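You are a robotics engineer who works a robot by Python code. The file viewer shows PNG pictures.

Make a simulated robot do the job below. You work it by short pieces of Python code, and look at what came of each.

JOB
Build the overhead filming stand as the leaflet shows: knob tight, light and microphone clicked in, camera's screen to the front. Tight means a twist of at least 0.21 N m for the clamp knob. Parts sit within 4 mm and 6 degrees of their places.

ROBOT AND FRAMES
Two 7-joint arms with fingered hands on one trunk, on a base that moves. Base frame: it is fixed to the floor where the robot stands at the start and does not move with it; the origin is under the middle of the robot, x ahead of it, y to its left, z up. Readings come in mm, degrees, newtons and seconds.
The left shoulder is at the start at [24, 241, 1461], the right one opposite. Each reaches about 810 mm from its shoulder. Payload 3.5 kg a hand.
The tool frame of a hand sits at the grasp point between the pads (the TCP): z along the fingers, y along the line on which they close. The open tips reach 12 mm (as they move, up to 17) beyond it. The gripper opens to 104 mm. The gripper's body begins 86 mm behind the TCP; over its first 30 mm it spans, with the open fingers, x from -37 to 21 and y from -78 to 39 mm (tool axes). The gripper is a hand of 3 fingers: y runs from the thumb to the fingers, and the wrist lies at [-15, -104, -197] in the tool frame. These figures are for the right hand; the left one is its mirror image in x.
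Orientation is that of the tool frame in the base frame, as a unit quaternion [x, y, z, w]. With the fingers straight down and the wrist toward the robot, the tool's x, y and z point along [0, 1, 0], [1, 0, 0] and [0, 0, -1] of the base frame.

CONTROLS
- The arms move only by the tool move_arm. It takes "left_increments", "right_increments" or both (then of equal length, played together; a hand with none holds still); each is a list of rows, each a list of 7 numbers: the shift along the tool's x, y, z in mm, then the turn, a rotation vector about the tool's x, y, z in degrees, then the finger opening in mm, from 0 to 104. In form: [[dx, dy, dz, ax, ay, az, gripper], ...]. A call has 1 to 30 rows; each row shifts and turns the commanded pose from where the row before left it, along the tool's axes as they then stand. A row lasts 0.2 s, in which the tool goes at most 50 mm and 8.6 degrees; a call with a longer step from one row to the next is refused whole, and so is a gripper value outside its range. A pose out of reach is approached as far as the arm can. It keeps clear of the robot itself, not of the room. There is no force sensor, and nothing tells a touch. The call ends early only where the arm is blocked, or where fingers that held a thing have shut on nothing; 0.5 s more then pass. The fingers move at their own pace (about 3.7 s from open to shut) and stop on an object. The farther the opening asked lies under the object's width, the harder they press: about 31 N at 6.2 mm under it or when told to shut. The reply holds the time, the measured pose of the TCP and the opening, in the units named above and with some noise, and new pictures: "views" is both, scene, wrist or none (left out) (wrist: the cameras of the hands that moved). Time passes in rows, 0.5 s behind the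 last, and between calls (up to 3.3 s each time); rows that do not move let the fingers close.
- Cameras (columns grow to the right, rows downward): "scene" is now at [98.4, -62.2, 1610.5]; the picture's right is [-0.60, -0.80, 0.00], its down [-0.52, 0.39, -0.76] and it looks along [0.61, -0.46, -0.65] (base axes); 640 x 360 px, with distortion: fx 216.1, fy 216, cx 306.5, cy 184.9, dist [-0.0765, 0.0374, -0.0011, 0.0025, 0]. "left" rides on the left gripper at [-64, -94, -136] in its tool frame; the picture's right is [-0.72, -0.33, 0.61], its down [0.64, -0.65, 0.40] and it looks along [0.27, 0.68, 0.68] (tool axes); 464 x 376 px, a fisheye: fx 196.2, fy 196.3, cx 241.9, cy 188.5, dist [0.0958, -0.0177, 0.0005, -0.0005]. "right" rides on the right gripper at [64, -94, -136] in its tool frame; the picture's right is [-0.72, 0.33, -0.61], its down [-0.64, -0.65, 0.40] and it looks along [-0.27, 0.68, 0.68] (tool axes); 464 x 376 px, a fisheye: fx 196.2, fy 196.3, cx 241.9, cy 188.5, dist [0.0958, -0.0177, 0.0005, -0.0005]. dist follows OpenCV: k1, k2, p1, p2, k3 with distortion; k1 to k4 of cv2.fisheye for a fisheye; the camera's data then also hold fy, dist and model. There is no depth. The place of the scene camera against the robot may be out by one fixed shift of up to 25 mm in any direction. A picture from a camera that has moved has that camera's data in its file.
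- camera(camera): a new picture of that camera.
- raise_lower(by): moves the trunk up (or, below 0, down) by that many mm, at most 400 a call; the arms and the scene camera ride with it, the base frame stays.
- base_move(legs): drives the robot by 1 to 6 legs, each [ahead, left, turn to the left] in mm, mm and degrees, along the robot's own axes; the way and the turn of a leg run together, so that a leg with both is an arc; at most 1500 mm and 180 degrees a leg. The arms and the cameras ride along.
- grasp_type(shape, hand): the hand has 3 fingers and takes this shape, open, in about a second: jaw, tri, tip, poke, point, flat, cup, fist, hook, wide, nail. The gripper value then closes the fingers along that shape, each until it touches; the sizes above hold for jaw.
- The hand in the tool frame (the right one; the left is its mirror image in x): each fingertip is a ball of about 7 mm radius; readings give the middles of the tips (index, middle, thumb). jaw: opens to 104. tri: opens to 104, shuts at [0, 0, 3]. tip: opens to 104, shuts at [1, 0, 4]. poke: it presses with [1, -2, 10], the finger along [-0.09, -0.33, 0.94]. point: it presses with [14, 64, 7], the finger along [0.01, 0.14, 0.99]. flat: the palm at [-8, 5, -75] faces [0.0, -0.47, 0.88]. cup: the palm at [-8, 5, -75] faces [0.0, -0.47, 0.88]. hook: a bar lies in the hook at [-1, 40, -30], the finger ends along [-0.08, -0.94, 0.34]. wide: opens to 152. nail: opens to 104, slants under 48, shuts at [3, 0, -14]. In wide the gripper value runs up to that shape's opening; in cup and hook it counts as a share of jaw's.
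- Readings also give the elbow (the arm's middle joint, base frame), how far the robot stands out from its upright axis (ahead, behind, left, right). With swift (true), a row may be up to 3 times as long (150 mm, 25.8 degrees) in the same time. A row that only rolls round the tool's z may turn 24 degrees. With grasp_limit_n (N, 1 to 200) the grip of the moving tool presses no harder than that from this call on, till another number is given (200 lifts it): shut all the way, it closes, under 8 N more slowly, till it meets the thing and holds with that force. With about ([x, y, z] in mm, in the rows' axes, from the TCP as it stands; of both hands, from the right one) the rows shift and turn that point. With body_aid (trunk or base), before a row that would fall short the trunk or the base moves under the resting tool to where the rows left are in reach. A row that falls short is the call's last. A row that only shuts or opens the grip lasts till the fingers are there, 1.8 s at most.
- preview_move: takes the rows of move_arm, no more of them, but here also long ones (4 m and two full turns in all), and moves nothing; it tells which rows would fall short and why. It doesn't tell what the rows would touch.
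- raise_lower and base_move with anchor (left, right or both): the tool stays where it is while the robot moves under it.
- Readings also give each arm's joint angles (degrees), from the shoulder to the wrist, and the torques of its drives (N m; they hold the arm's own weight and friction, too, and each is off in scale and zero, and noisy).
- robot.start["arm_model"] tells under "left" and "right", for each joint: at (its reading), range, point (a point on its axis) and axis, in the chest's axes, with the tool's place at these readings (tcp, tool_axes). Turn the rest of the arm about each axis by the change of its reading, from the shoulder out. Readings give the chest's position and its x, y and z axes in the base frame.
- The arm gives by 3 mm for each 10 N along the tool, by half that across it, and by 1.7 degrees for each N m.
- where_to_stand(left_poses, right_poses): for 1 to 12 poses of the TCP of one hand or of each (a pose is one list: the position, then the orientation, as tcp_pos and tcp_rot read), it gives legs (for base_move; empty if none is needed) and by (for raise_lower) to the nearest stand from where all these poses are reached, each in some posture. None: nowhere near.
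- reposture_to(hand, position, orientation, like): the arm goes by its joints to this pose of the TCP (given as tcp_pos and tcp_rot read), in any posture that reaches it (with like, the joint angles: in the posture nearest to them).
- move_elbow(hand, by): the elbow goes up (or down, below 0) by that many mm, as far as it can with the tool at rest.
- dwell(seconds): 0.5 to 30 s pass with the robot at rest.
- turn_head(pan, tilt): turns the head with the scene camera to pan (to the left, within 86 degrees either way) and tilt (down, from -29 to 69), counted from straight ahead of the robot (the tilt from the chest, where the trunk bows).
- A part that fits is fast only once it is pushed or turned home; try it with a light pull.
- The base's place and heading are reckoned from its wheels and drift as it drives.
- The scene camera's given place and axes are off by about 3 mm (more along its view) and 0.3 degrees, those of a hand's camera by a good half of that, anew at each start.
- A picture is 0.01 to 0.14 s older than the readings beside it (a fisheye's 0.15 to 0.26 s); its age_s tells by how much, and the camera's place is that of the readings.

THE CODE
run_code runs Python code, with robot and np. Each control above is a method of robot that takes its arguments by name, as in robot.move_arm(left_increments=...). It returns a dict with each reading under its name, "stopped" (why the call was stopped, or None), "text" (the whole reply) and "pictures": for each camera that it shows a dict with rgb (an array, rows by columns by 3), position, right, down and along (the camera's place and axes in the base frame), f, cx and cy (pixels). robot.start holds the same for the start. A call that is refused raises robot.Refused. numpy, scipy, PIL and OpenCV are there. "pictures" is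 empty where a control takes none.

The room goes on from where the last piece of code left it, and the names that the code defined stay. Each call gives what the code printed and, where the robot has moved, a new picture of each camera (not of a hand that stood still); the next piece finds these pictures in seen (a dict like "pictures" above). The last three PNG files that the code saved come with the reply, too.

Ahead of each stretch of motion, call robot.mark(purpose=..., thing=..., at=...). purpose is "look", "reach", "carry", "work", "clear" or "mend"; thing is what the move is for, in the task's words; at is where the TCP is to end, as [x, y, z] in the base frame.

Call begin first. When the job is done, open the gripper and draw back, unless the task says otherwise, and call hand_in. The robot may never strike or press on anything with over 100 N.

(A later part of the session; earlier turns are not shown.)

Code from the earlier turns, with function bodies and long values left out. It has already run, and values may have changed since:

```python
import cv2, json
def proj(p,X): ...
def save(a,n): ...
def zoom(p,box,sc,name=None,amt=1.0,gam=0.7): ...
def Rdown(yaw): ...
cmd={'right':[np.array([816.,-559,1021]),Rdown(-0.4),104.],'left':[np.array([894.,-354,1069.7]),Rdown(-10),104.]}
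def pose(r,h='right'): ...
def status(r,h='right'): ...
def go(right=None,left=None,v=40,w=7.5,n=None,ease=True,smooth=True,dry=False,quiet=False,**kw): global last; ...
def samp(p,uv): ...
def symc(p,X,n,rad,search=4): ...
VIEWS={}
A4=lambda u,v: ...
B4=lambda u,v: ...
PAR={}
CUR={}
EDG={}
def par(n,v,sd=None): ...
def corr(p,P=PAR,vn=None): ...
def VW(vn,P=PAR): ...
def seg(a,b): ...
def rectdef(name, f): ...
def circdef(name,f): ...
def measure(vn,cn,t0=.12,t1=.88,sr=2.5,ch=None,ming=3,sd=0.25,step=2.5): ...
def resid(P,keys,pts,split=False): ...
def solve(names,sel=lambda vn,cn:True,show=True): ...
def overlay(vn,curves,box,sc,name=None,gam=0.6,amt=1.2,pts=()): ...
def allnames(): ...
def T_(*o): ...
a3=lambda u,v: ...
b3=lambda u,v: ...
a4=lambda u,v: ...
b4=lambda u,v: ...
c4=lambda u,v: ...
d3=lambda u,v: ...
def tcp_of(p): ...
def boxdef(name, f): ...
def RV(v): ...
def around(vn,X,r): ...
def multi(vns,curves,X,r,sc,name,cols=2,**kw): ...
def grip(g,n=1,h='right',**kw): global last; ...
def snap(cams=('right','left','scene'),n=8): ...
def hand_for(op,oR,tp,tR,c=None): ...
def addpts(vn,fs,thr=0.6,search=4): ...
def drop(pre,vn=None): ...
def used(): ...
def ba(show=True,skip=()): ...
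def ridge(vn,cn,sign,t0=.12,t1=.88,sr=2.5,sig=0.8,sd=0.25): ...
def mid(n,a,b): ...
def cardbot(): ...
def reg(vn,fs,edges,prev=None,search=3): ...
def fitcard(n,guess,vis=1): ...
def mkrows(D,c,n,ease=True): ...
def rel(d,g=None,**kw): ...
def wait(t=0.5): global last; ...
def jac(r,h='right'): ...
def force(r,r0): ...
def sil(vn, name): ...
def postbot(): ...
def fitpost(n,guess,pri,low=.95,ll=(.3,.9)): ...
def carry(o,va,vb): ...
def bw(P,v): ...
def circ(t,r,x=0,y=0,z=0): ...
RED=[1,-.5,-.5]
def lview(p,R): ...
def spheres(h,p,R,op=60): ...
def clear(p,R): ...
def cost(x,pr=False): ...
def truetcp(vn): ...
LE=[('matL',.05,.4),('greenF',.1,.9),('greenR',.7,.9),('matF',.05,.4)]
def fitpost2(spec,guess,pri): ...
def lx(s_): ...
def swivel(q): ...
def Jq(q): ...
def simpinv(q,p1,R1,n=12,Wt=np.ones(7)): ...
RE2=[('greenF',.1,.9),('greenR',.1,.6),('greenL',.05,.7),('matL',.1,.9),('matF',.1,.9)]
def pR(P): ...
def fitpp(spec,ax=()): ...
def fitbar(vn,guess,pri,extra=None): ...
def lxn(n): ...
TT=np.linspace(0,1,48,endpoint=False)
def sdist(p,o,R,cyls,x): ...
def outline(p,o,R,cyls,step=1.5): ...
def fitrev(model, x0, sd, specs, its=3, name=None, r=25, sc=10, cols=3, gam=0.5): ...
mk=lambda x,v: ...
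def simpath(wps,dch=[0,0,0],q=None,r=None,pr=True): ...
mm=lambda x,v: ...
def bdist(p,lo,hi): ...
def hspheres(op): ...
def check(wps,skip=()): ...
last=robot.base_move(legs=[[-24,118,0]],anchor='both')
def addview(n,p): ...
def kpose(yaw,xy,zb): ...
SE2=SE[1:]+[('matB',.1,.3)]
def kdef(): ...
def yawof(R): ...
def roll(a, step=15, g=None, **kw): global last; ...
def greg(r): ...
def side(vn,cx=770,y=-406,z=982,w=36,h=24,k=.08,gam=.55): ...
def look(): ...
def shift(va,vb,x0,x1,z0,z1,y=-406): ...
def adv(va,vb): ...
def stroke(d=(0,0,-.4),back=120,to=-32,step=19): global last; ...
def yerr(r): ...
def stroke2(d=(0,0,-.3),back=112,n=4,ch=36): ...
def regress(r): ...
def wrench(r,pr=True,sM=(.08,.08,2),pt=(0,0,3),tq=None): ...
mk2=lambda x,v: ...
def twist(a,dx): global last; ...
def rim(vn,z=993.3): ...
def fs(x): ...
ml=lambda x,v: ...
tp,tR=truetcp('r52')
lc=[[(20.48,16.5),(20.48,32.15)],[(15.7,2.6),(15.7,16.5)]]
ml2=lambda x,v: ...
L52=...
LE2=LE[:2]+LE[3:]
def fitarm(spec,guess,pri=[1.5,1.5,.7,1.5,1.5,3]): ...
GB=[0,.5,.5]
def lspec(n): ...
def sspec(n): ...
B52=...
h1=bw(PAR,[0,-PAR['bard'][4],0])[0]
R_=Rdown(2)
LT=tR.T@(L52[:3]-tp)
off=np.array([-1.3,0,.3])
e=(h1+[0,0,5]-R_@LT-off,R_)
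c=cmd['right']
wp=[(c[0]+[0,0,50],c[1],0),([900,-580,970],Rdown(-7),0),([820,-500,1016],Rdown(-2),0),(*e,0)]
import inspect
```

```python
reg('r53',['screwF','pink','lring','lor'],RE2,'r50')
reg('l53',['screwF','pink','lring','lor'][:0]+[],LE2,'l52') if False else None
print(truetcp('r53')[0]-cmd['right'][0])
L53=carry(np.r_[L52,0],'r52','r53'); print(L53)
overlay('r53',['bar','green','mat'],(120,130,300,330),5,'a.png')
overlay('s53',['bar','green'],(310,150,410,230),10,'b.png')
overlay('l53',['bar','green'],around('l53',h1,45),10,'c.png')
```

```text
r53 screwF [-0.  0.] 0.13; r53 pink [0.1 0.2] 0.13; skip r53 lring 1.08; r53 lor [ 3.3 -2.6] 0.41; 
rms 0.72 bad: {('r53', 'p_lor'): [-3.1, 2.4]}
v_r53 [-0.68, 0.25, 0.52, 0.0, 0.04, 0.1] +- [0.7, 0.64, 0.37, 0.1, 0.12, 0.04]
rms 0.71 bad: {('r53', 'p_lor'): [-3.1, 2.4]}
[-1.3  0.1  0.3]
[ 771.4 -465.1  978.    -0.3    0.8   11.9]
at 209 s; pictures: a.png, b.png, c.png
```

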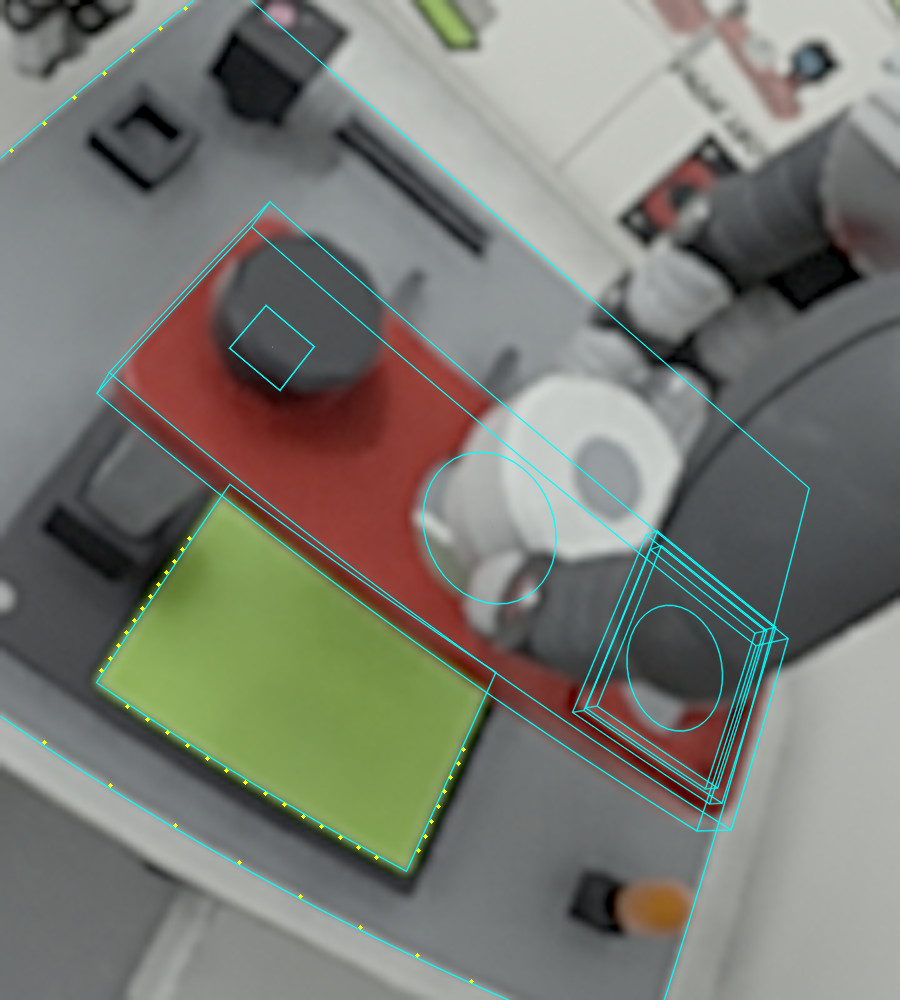

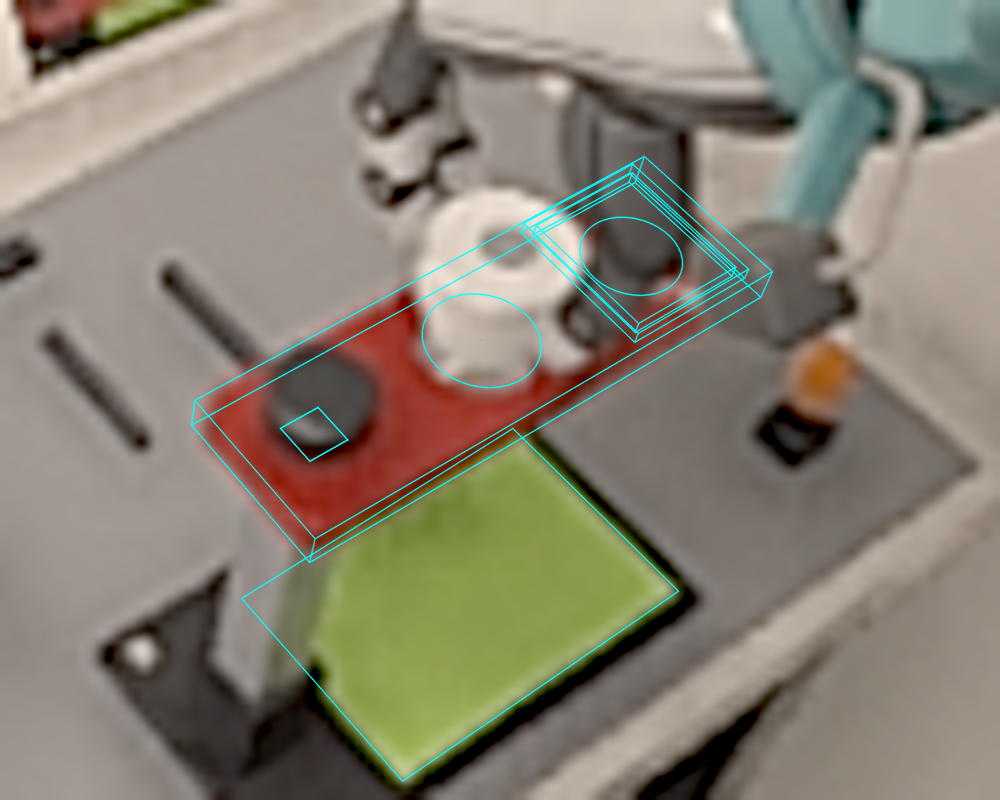

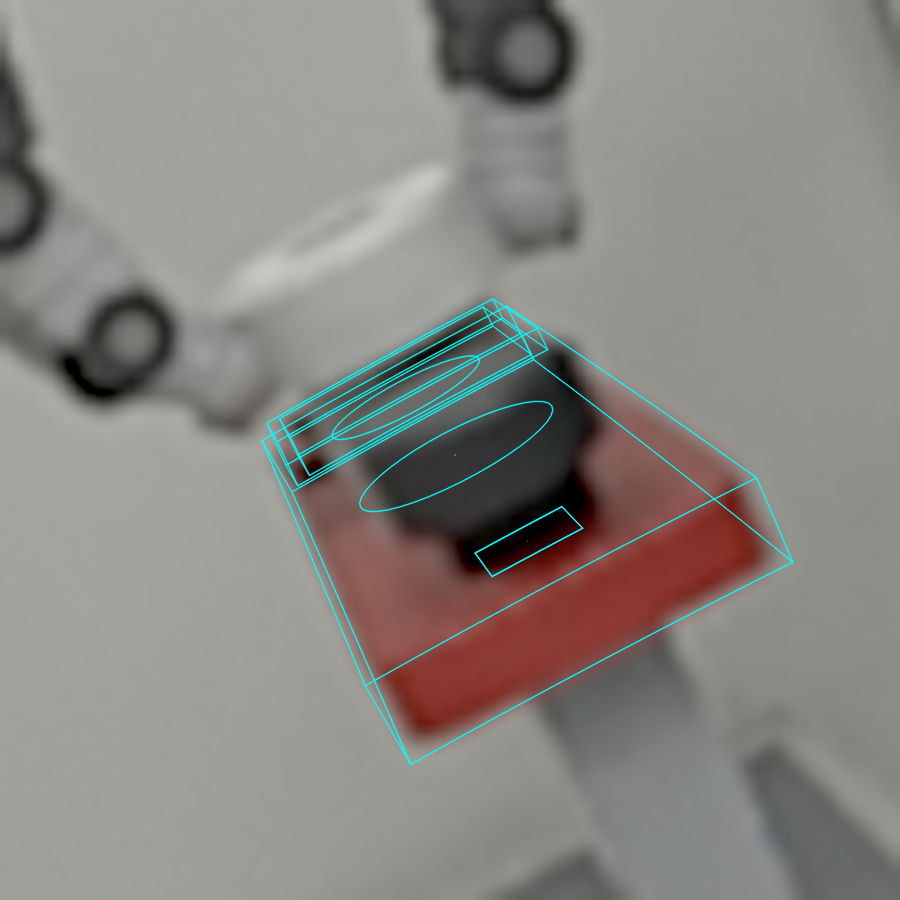

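```python
def showrev(model,x,vns,name,r=28,sc=12,cols=3,gam=.8,extra=[]):
    t=[]
    for vn in vns:
        o,R,cy=model(x,vn); zs=[z for c_ in cy for _,z in c_]; bx=around(vn,o+R@[0,0,(max(zs)+min(zs))/2],r); im=overlay(vn,extra,bx,sc,gam=gam)
        for c_ in cy:
            for rr,z in c_: cv2.polylines(im,[np.round(((proj(VW(vn),o+circ(TT,rr,0,0,z)@R.T)-bx[:2]+.5)*sc-.5)*16).astype(np.int32)],True,(0,0,255),1,cv2.LINE_AA,4)
        cv2.putText(im,vn,(3,15),0,.55,(255,0,255)); t.append(im)
    while len(t)%cols: t.append(t[0]*0)
    save(np.vstack([np.hstack(t[i:i+cols]) for i in range(0,len(t),cols)]),name)
x0=np.r_[L53[:3],0,0.5]
showrev(ml2,x0,['r53','l53'],'a.png',r=38,sc=10,cols=2,extra=['barh1'])
showrev(ml2,x0,['s53'],'b.png',r=20,sc=20,cols=1,extra=['barh1'])
zoom(VW('r53'),around('r53',h1+[0,0,12],38),12,'c.png',1.2,1.0)
```

```text
at 209 s; pictures: a.png, b.png, c.png
```

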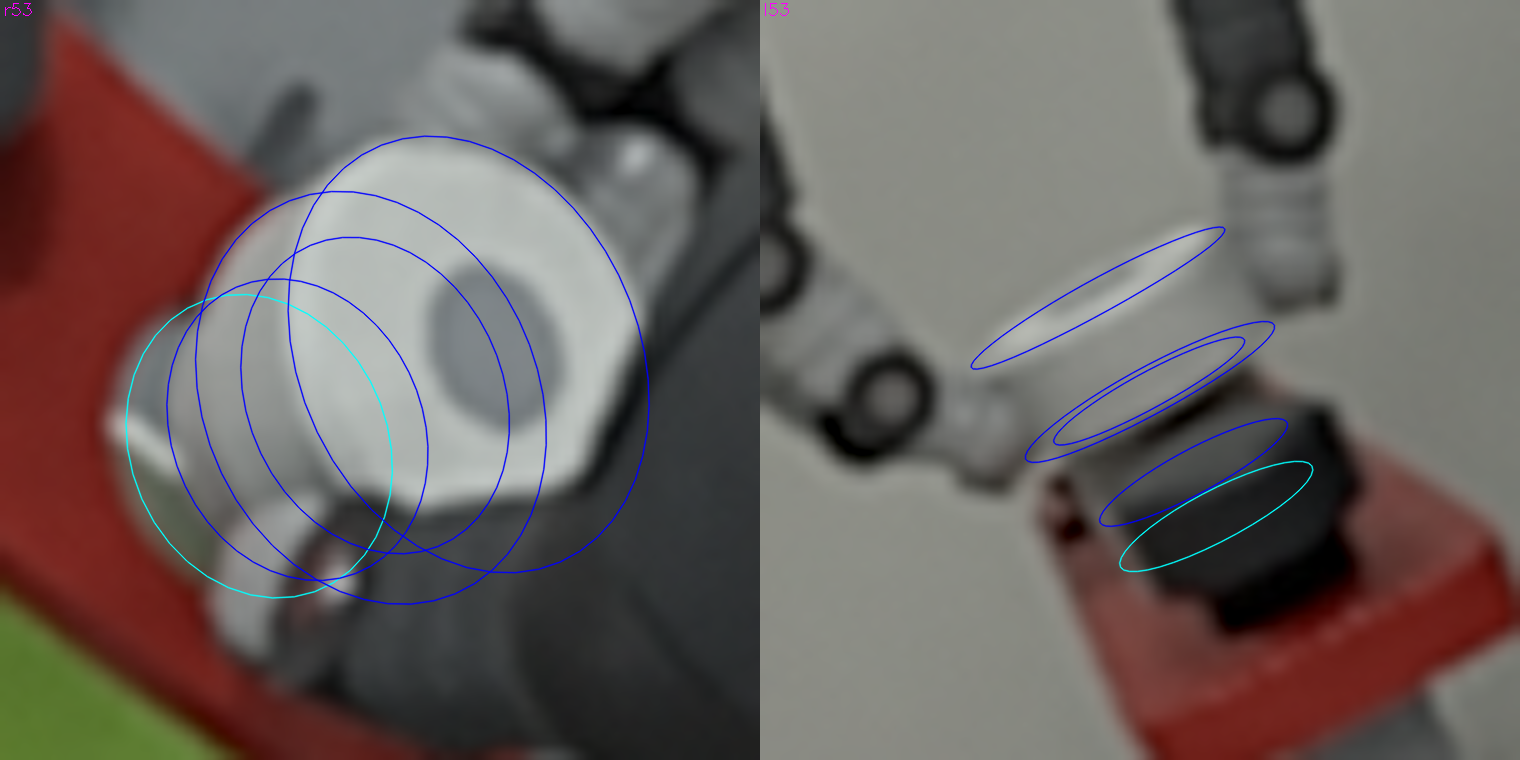

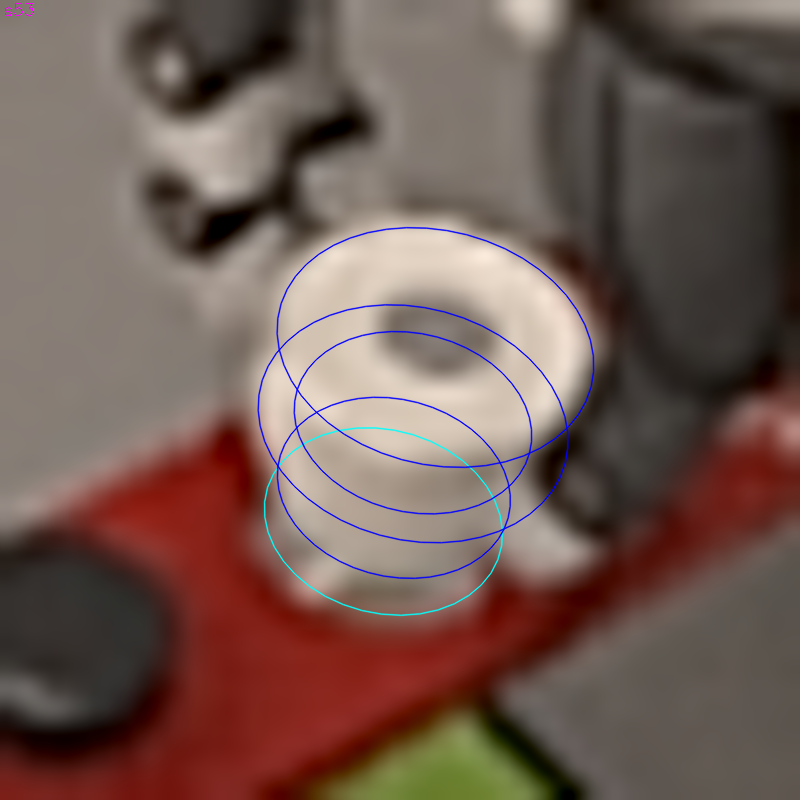

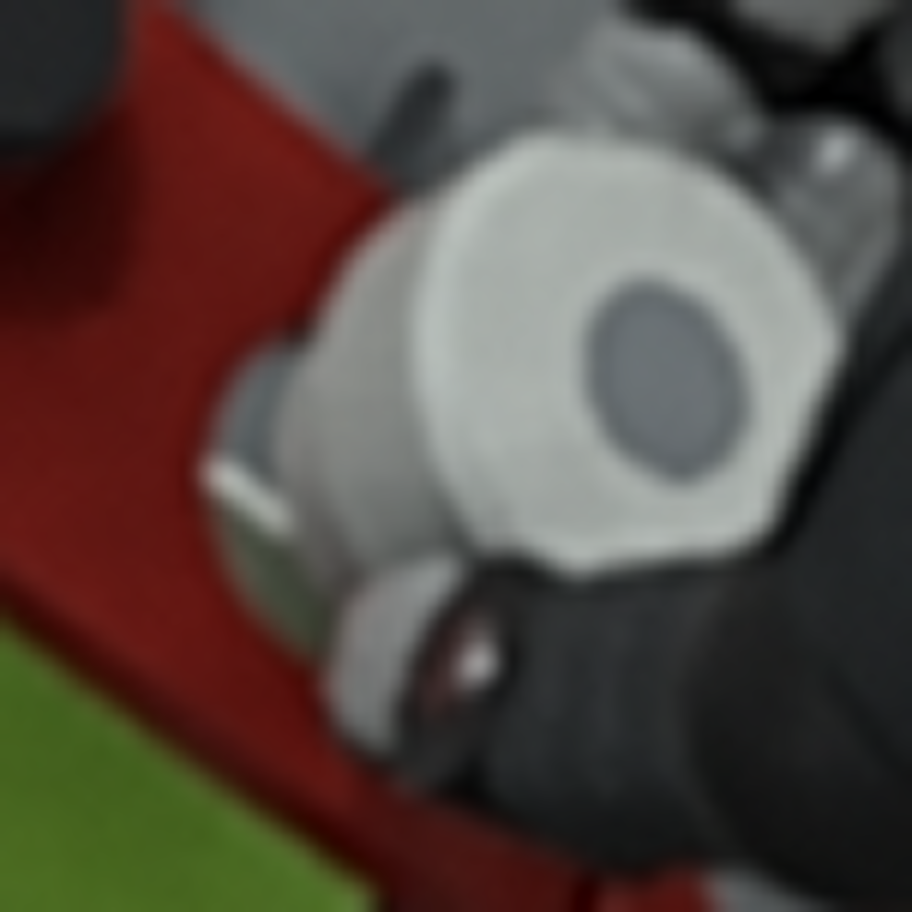

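```python
print([c for c in CUR if c.startswith('bar')])
uv=proj(VW('r53'),CUR['barh1'](PAR,np.linspace(0,1,21))); print(np.round(uv,0).tolist())
for c in ['barTB','barUF','barTF','barTL','barUL']: print(c,np.round(CUR[c](PAR,np.array([0,1.])),0).tolist())
```

```text
['barTF', 'barTB', 'barTL', 'barTR', 'barUF', 'barUB', 'barUL', 'barUR', 'barVFL', 'barVFR', 'barVBL', 'barVBR', 'barqTF', 'barqTB', 'barqTL', 'barqTR', 'barqUF', 'barqUB', 'barqUL', 'barqUR', 'barqVFL', 'barqVFR', 'barqVBL', 'barqVBR', 'barh1', 'barh2', 'barO', 'barO1', 'barriTF', 'barriTB', 'barriTL', 'barriTR', 'barriUF', 'barriUB', 'barriUL', 'barriUR', 'barriVFL', 'barriVFR', 'barriVBL', 'barriVBR', 'barroTF', 'barroTB', 'barroTL', 'barroTR', 'barroUF', 'barroUB', 'barroUL', 'barroUR', 'barroVFL', 'barroVFR', 'barroVBL', 'barroVBR']
[[224.0, 223.0], [220.0, 221.0], [216.0, 220.0], [212.0, 220.0], [209.0, 222.0], [206.0, 225.0], [204.0, 230.0], [204.0, 234.0], [205.0, 239.0], [208.0, 244.0], [211.0, 247.0], [215.0, 250.0], [220.0, 250.0], [224.0, 249.0], [227.0, 247.0], [229.0, 244.0], [231.0, 240.0], [231.0, 235.0], [229.0, 231.0], [227.0, 227.0], [224.0, 223.0]]
barTB [[797.0, -387.0, 973.0], [798.0, -550.0, 973.0]]
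barUF [[745.0, -387.0, 961.0], [746.0, -551.0, 962.0]]
barTF [[745.0, -387.0, 973.0], [746.0, -551.0, 973.0]]
barTL [[745.0, -387.0, 973.0], [797.0, -387.0, 973.0]]
barUL [[745.0, -387.0, 961.0], [797.0, -387.0, 961.0]]
at 209 s; pictures: none, as the robot has not moved
```

```python
rs=lambda n:[('r%d'%n,'barh1',.2,.5,RED),('r%d'%n,'barUF',.05,.9,RED),('r%d'%n,'barTB',.28,.4,RED),('r%d'%n,'barUL',.15,.85,RED)]
B53=fitarm(rs(53)+lspec(53)+[('s53','barTB',.1,.45,RED),('s53','barUF',.1,.8,RED),('s53','barh1',.2,.5,RED)],B52)
multi(['r53'],['bar'],h1+[0,20,0],75,6,'a.png',cols=1)
```

```text
rms 1.41 bad: {('l53', 'barTL'): -0.3, ('l53', 'barTB'): -0.7, ('s53', 'barTB'): -0.5, ('s53', 'barUF'): 0.8}
rms 1.33 bad: {('l53', 'barTB'): -0.6, ('s53', 'barUF'): 0.7}
bar [770.9, -406.29, 972.72, 1.01, 0.23, 0.78] +- [0.11, 0.08, 0.09, 0.22, 0.31, 0.13]
rms 1.33 bad: {('l53', 'barTB'): -0.7, ('s53', 'barUF'): 0.7}
h1 [[ 771.7 -464.4  971.7]] h2 [[ 772.4 -519.9  970.7]]
at 209 s; pictures: a.png
```

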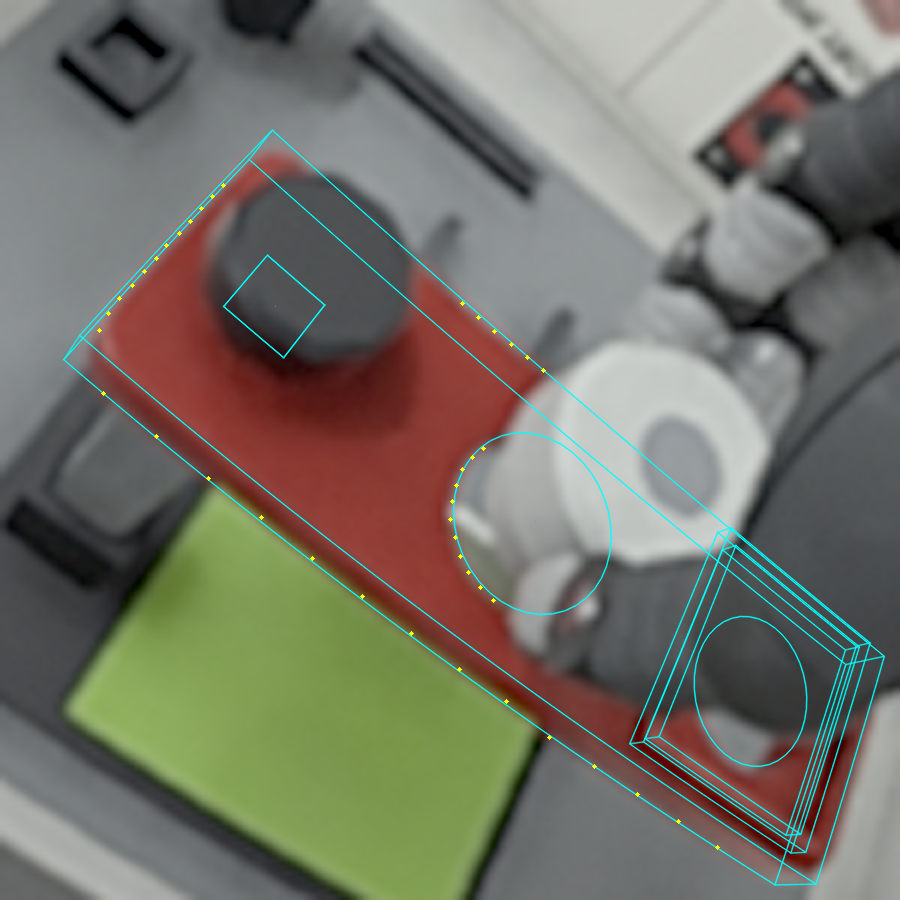

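```python
PAR['bar']=(B52+B53)/2
rel([0.2,0.5,-13],n=4); wrench(last)
x=wrench(last,False)
if x[2]<3:
    rel([0,0,-6],n=3); wrench(last)
snap()
```

```text
r t 210.2 stop None pos [ 769.2 -462.6  992.4] err [-3.3  0.5 -0.1] rot err [-0.25, 0.24, -0.22] open 31.5
   tips [[5.0, 22.9, 2.9], [-11.5, 23.5, 4.1], [0.3, -25.4, 2.6]] elbow [443.3, -646.5, 1213.1] q [27.5, 73.5, -42.9, 132.4, 40.3, -60.4, 47.9] tq [6.7, 5.71, 5.19, 1.56, -0.61, 0.37, 0.07] chest [455.6, -117.1, 1301.8]
   yaw 2 force on hand [-0.6  0.2  0.2] torque [0.02, 0.01, 0.08] +- 0.05
r t 211.1 stop None pos [ 768.6 -463.8  987. ] err [-3.9 -0.7  0.5] rot err [-0.0, 0.16, -0.38] open 31.5
   tips [[5.0, 22.9, 2.9], [-11.5, 23.5, 4.1], [0.3, -25.4, 2.6]] elbow [443.5, -647.5, 1210.9] q [26.9, 73.2, -43.2, 131.9, 39.3, -59.8, 47.9] tq [6.58, 5.74, 5.14, 1.6, -0.54, 0.4, 0.03] chest [455.7, -117.1, 1301.8]
   yaw 2 force on hand [-0.6  0.2  0.3] torque [0.01, 0.0, 0.02] +- 0.05
view 54 tcp from camera [ 769.7 -461.8  987.4] minus cmd [-2.7  1.3  0.9] [-0.09, 0.18, -0.31]
at 211 s; pictures: scene, right
```

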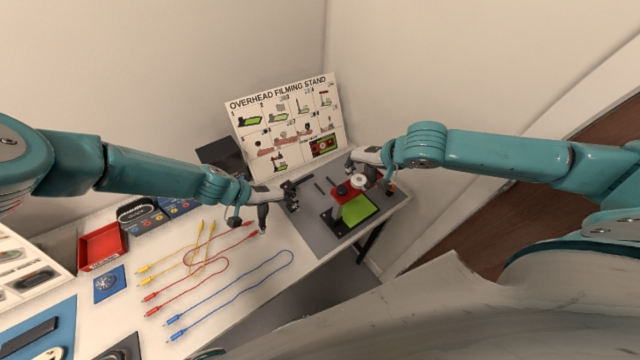

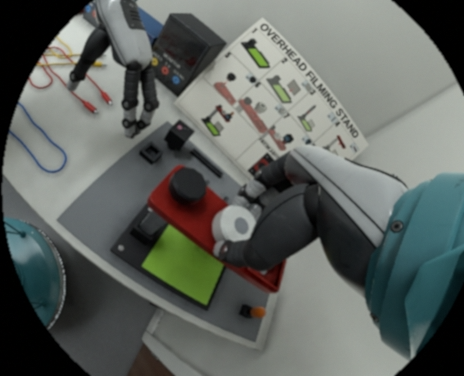

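```python
reg('r54',['screwF','pink'],RE2,'r53')
L54=carry(L53,'r53','r54'); print(L54)
B54=fitarm(rs(54)[1:]+lspec(54)+[('s54','barTB',.1,.35,RED),('s54','barUF',.1,.8,RED)],PAR['bar'])
showrev(ml2,np.r_[L54[:3],0,.5],['r54','l54'],'a.png',r=45,sc=9,cols=2,extra=['barT','barU'])
```

```text
r54 screwF [-2.1  0.2] 0.14; r54 pink [-1.1 -0.2] 0.2; 
rms 0.39 bad: {}
v_r54 [0.86, -1.28, -0.51, -0.1, -0.09, 0.18] +- [0.64, 0.58, 0.35, 0.09, 0.12, 0.04]
rms 0.39 bad: {}
[ 771.5 -464.7  959.4   -0.3    0.6   11.8]
rms 1.63 bad: {('r54', 'barUF'): 0.4, ('l54', 'barTL'): -0.4, ('l54', 'barTB'): -0.7, ('s54', 'barTB'): -0.6, ('s54', 'barUF'): 1.3}
rms 1.3 bad: {('l54', 'barTL'): -0.0, ('l54', 'barTB'): -0.7, ('s54', 'barUF'): 0.5}
bar [770.79, -406.48, 972.55, 1.53, 0.62, 1.33] +- [0.11, 0.08, 0.09, 0.21, 0.3, 0.13]
rms 1.29 bad: {('l54', 'barTL'): -0.0, ('l54', 'barTB'): -0.7, ('s54', 'barUF'): 0.5}
h1 [[ 772.1 -464.6  971. ]] h2 [[ 773.4 -520.1  969.5]]
at 211 s; pictures: a.png
```

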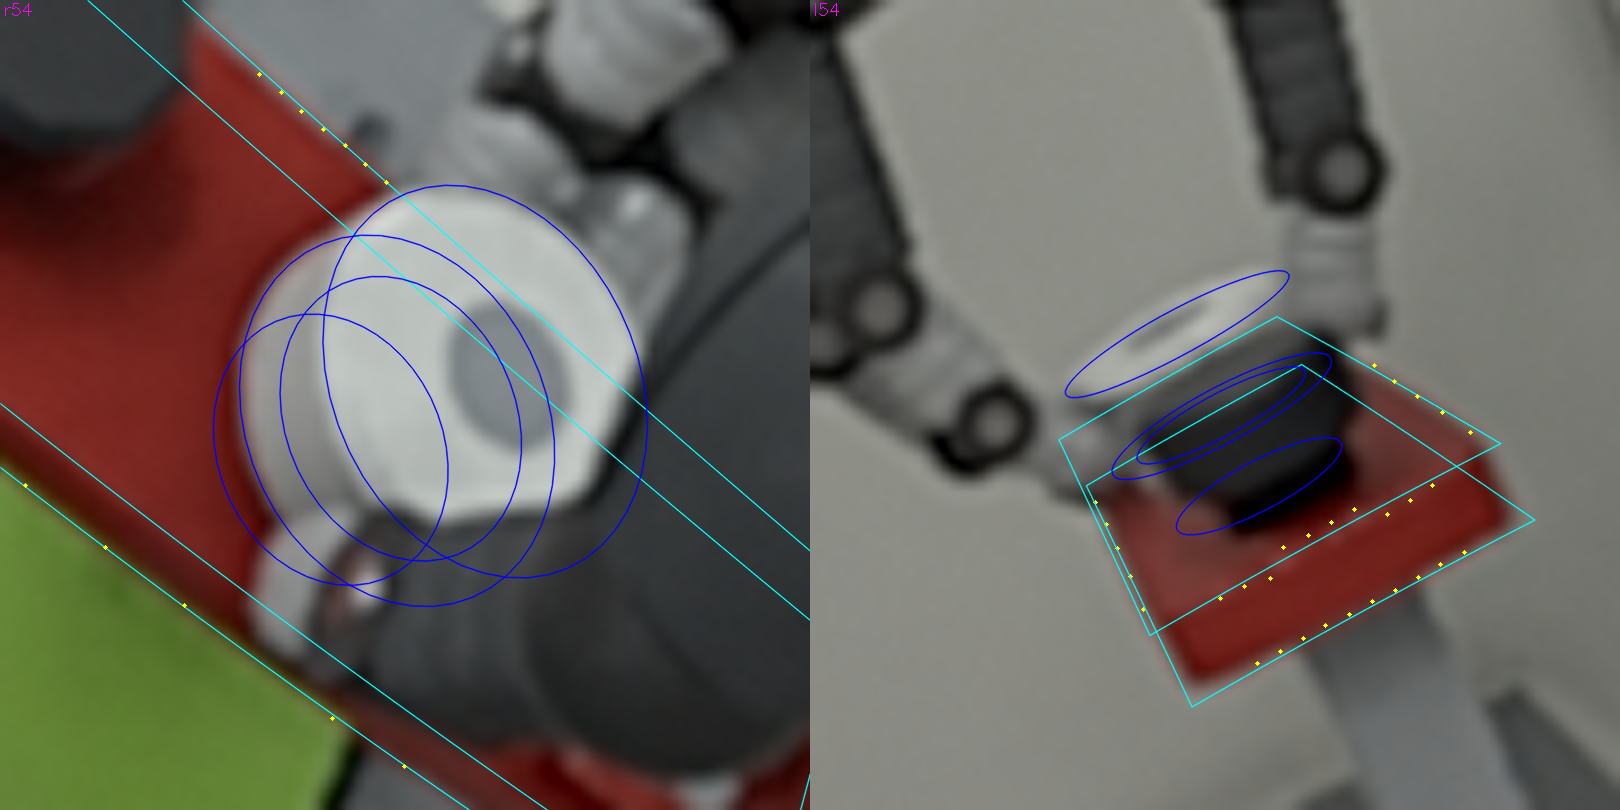

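```python
robot.mark(purpose="work",thing="light",at=[772,-463,978])
for d in (4,3,2):
    rel([0,0,-d],n=2,quiet=True); x=wrench(last); print(cmd['right'][0][2], pose(last)[0], last['right_fingertips'] if 'right_fingertips' in last else '')
    if x[2]>12: break
snap()
print(last.keys())
```

```text
yaw 2 force on hand [0.7 0.6 2.5] torque [0.01, 0.02, 0.04] +- 0.05
982.5465197518048 [ 772.  -463.1  984.5] [[5.0, 22.9, 2.9], [-11.5, 23.5, 4.1], [0.3, -25.4, 2.6]]
   yaw 2 force on hand [ 1.4 -0.5  7.8] torque [-0.02, 0.01, -0.03] +- 0.05
979.5465197518048 [ 771.  -463.4  984.3] [[5.0, 22.9, 2.9], [-11.4, 23.4, 4.0], [0.3, -25.4, 2.6]]
   yaw 2 force on hand [ 1.1 -0.7 11.2] torque [-0.02, 0.01, -0.03] +- 0.05
977.5465197518048 [ 771.5 -463.4  984.1] [[5.0, 22.9, 2.9], [-11.4, 23.4, 4.0], [0.6, -26.5, 3.3]]
view 55 tcp from camera [ 773.3 -463.4  983.5] minus cmd [ 0.8 -0.3  6. ] [0.05, -1.0, -0.33]
dict_keys(['stopped', 'text', 'clock', 'left_tcp_pos', 'left_tcp_rot', 'left_opening', 'left_shape', 'left_fingertips', 'left_joint angles', 'left_joint torques', 'left_elbow', 'right_tcp_pos', 'right_tcp_rot', 'right_opening', 'right_shape', 'right_fingertips', 'right_joint angles', 'right_joint torques', 'right_elbow', "right joints allow a turn about the tool's z of", 'trunk travel left (down, up)', 'robot x, y, heading', 'stands out', 'chest position', 'chest axes', 'head pan, tilt', 'pictures'])
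at 213 s; pictures: scene
```

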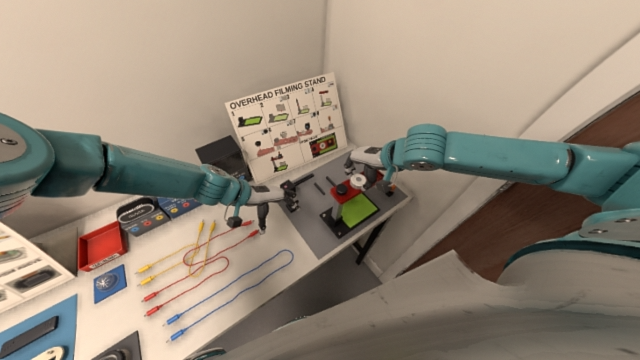

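```python
reg('r55',['screwF','pink'],RE2,'r54')
L55=carry(L53,'r53','r55'); print(L55)
B55=fitarm(rs(55)[1:]+lspec(55)+[('s55','barTB',.1,.35,RED),('s55','barUF',.1,.8,RED)],PAR['bar'])
showrev(ml2,np.r_[L55[:3],0,.5],['r55','l55'],'a.png',r=45,sc=9,cols=2,extra=['barT','barU'])
bx=around('l55',h1,45)
save(np.hstack([zoom(VW(v),bx,9,None,1.2,.6) for v in('l54','l55')]),'b.png')
bx=around('r55',h1,45)
save(np.hstack([zoom(VW(v),bx,9,None,1.2,.6) for v in('r54','r55')]),'c.png')
```

```text
r55 screwF [ 1.4 -0. ] 0.12; r55 pink [0.8 0.6] 0.2; 
rms 0.35 bad: {}
v_r55 [-0.54, 0.05, 0.78, -0.02, -0.02, 0.18] +- [0.63, 0.57, 0.35, 0.09, 0.12, 0.04]
rms 0.36 bad: {}
[ 774.  -464.7  956.6   -0.2   -0.5   11.8]
rms 1.85 bad: {('r55', 'barUF'): 0.2, ('r55', 'barUL'): -0.2, ('l55', 'barTL'): -0.3, ('l55', 'barTB'): -2.6, ('s55', 'barTB'): -0.3, ('s55', 'barUF'): 1.4}
rms 1.44 bad: {('l55', 'barTL'): 0.0, ('l55', 'barTF'): -1.4, ('s55', 'barTB'): -0.1, ('s55', 'barUF'): 0.6}
bar [772.22, -406.87, 972.47, 1.66, 1.02, 1.62] +- [0.18, 0.12, 0.19, 0.47, 0.4, 0.22]
rms 1.36 bad: {('l55', 'barTF'): [-2.0, -2.0], ('s55', 'barTB'): -0.1, ('s55', 'barUF'): 0.6}
h1 [[ 773.8 -464.9  970.8]] h2 [[ 775.4 -520.4  969.1]]
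at 213 s; pictures: a.png, b.png, c.png
```

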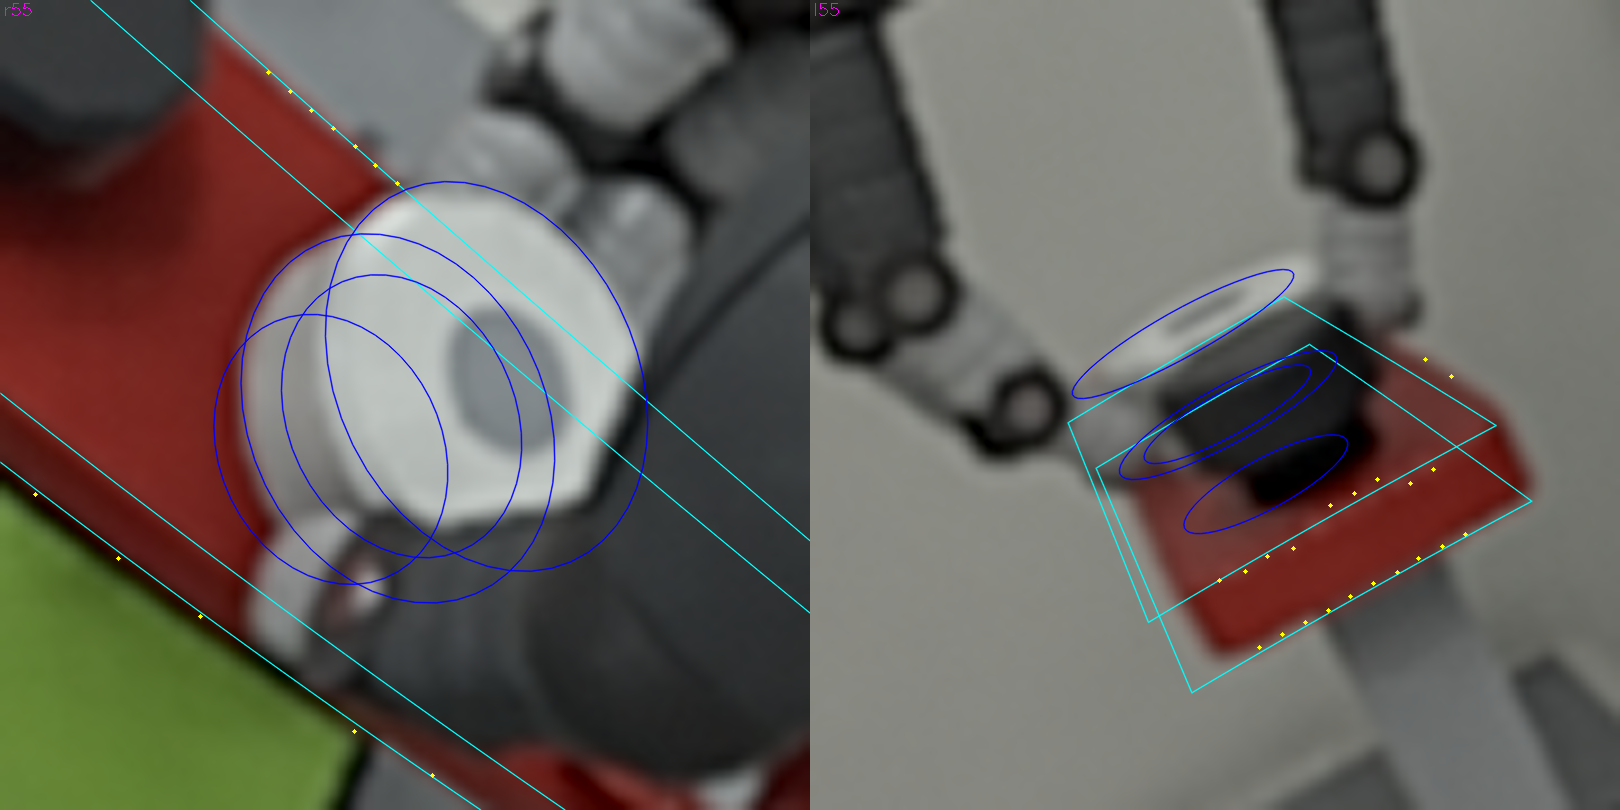

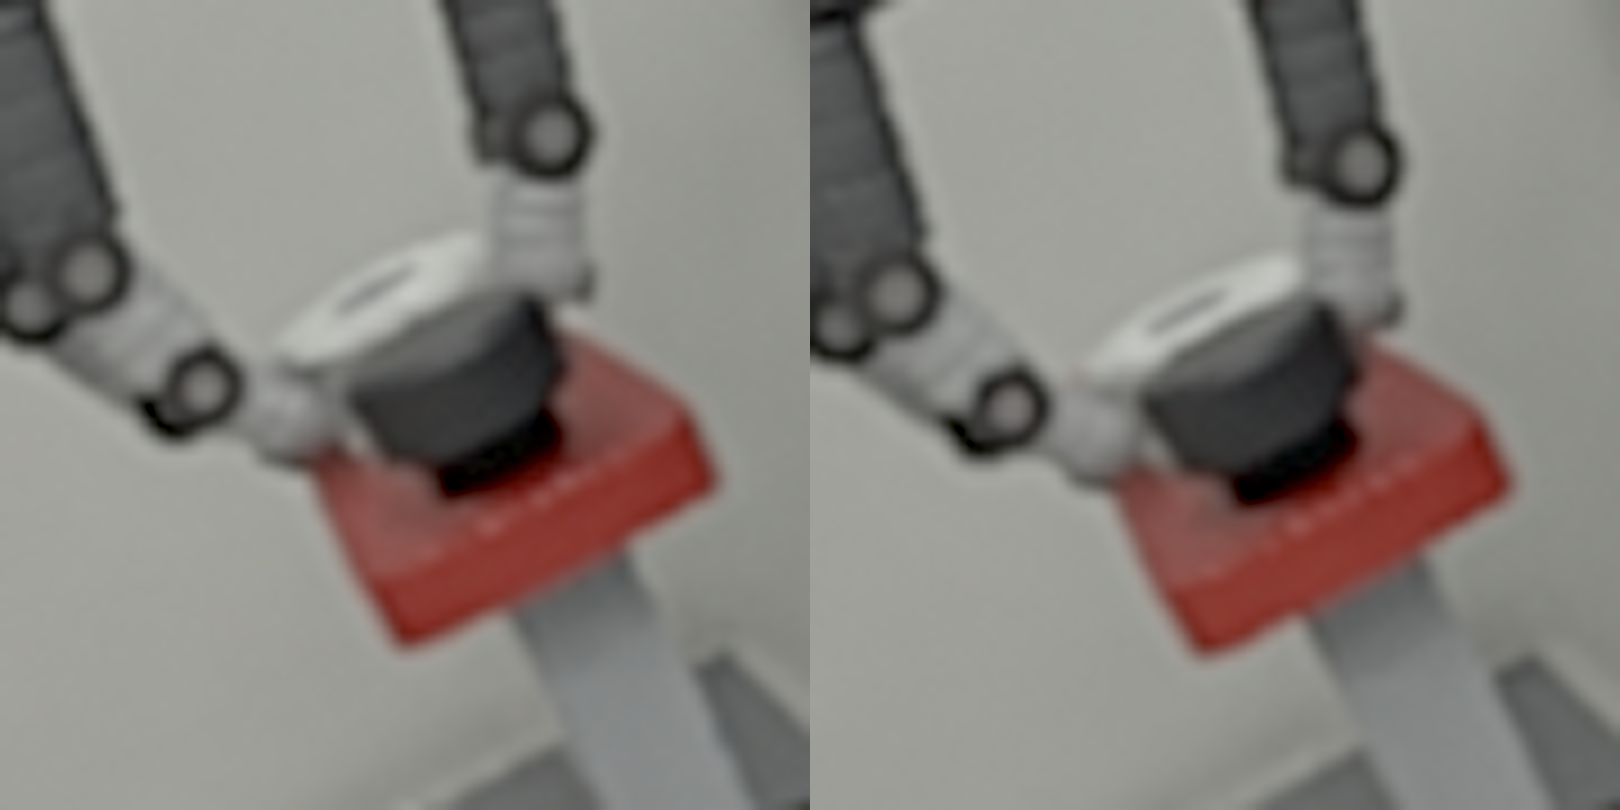

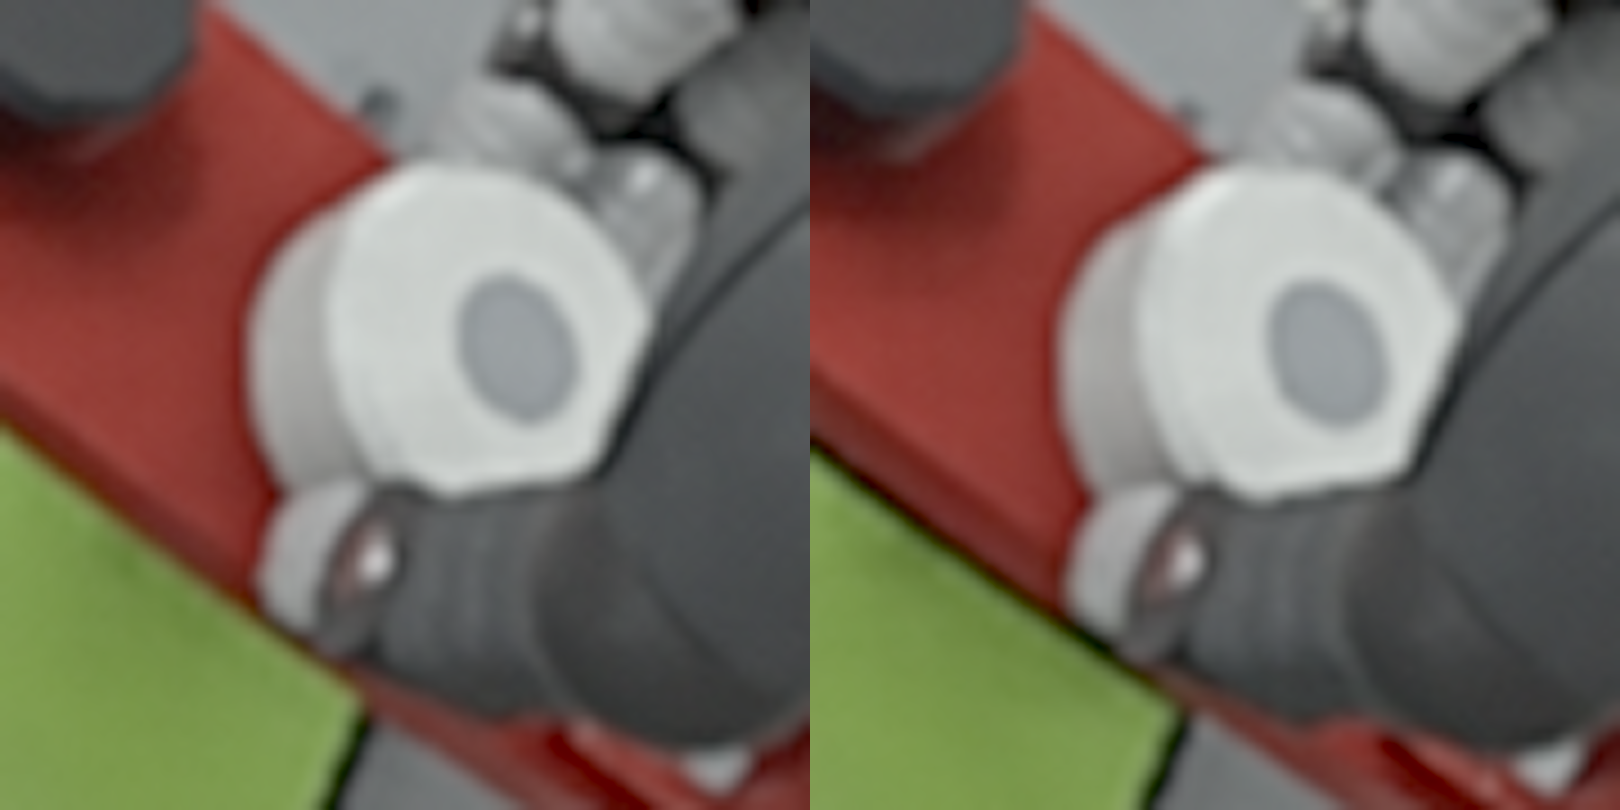

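```python
rel([0,0,-4],n=2); x=wrench(last); snap()
for n_ in (55,56):
    PAR['v_l%d'%n_]=PAR['v_l54'].copy()
    print(VIEWS['l%d'%n_]['position']-VIEWS['l54']['position'], VIEWS['s%d'%n_]['position']-VIEWS['s54']['position'])
reg('r56',['screwF','pink'],RE2,'r55')
L56=carry(L53,'r53','r56'); print(L56)
bx=around('l55',h1,45)
save(np.hstack([zoom(VW(v),bx,9,None,1.2,.6) for v in('l55','l56')]),'b.png')
bx=around('r55',h1,45)
save(np.hstack([zoom(VW(v),bx,9,None,1.2,.6) for v in('r55','r56')]),'c.png')
```

```text
r t 214.1 stop None pos [ 771.9 -463.   984.2] err [-0.6  0.1 10.7] rot err [0.02, -1.3, -0.54] open 32.1
   tips [[5.9, 23.0, 4.1], [-10.8, 22.8, 3.3], [0.6, -26.5, 3.3]] elbow [438.6, -647.1, 1209.9] q [25.5, 73.3, -43.1, 131.5, 37.0, -57.8, 49.1] tq [-0.51, 4.59, -2.03, 0.1, 1.24, -0.58, -0.18] chest [453.1, -115.3, 1302.5]
   yaw 1 force on hand [ 0.6 -2.8 19.1] torque [-0.04, 0.0, -0.19] +- 0.05
view 56 tcp from camera [ 772.6 -463.8  983.9] minus cmd [ 0.1 -0.7 10.4] [0.12, -1.32, -0.41]
[-2.3 -0.4 -0.3] [-1.   0.7  0.2]
[-2.7 -0.4  0. ] [-1.7  0.8  0.3]
r56 screwF [-0.7  0.5] 0.15; r56 pink [-0.4 -0.1] 0.24; 
rms 0.38 bad: {}
v_r56 [0.63, 0.37, 0.07, -0.08, -0.0, 0.09] +- [0.62, 0.56, 0.35, 0.09, 0.12, 0.04]
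rms 0.38 bad: {}
[ 774.4 -465.1  956.3   -0.2   -0.8   11.6]
at 214 s; pictures: scene, b.png, c.png
```

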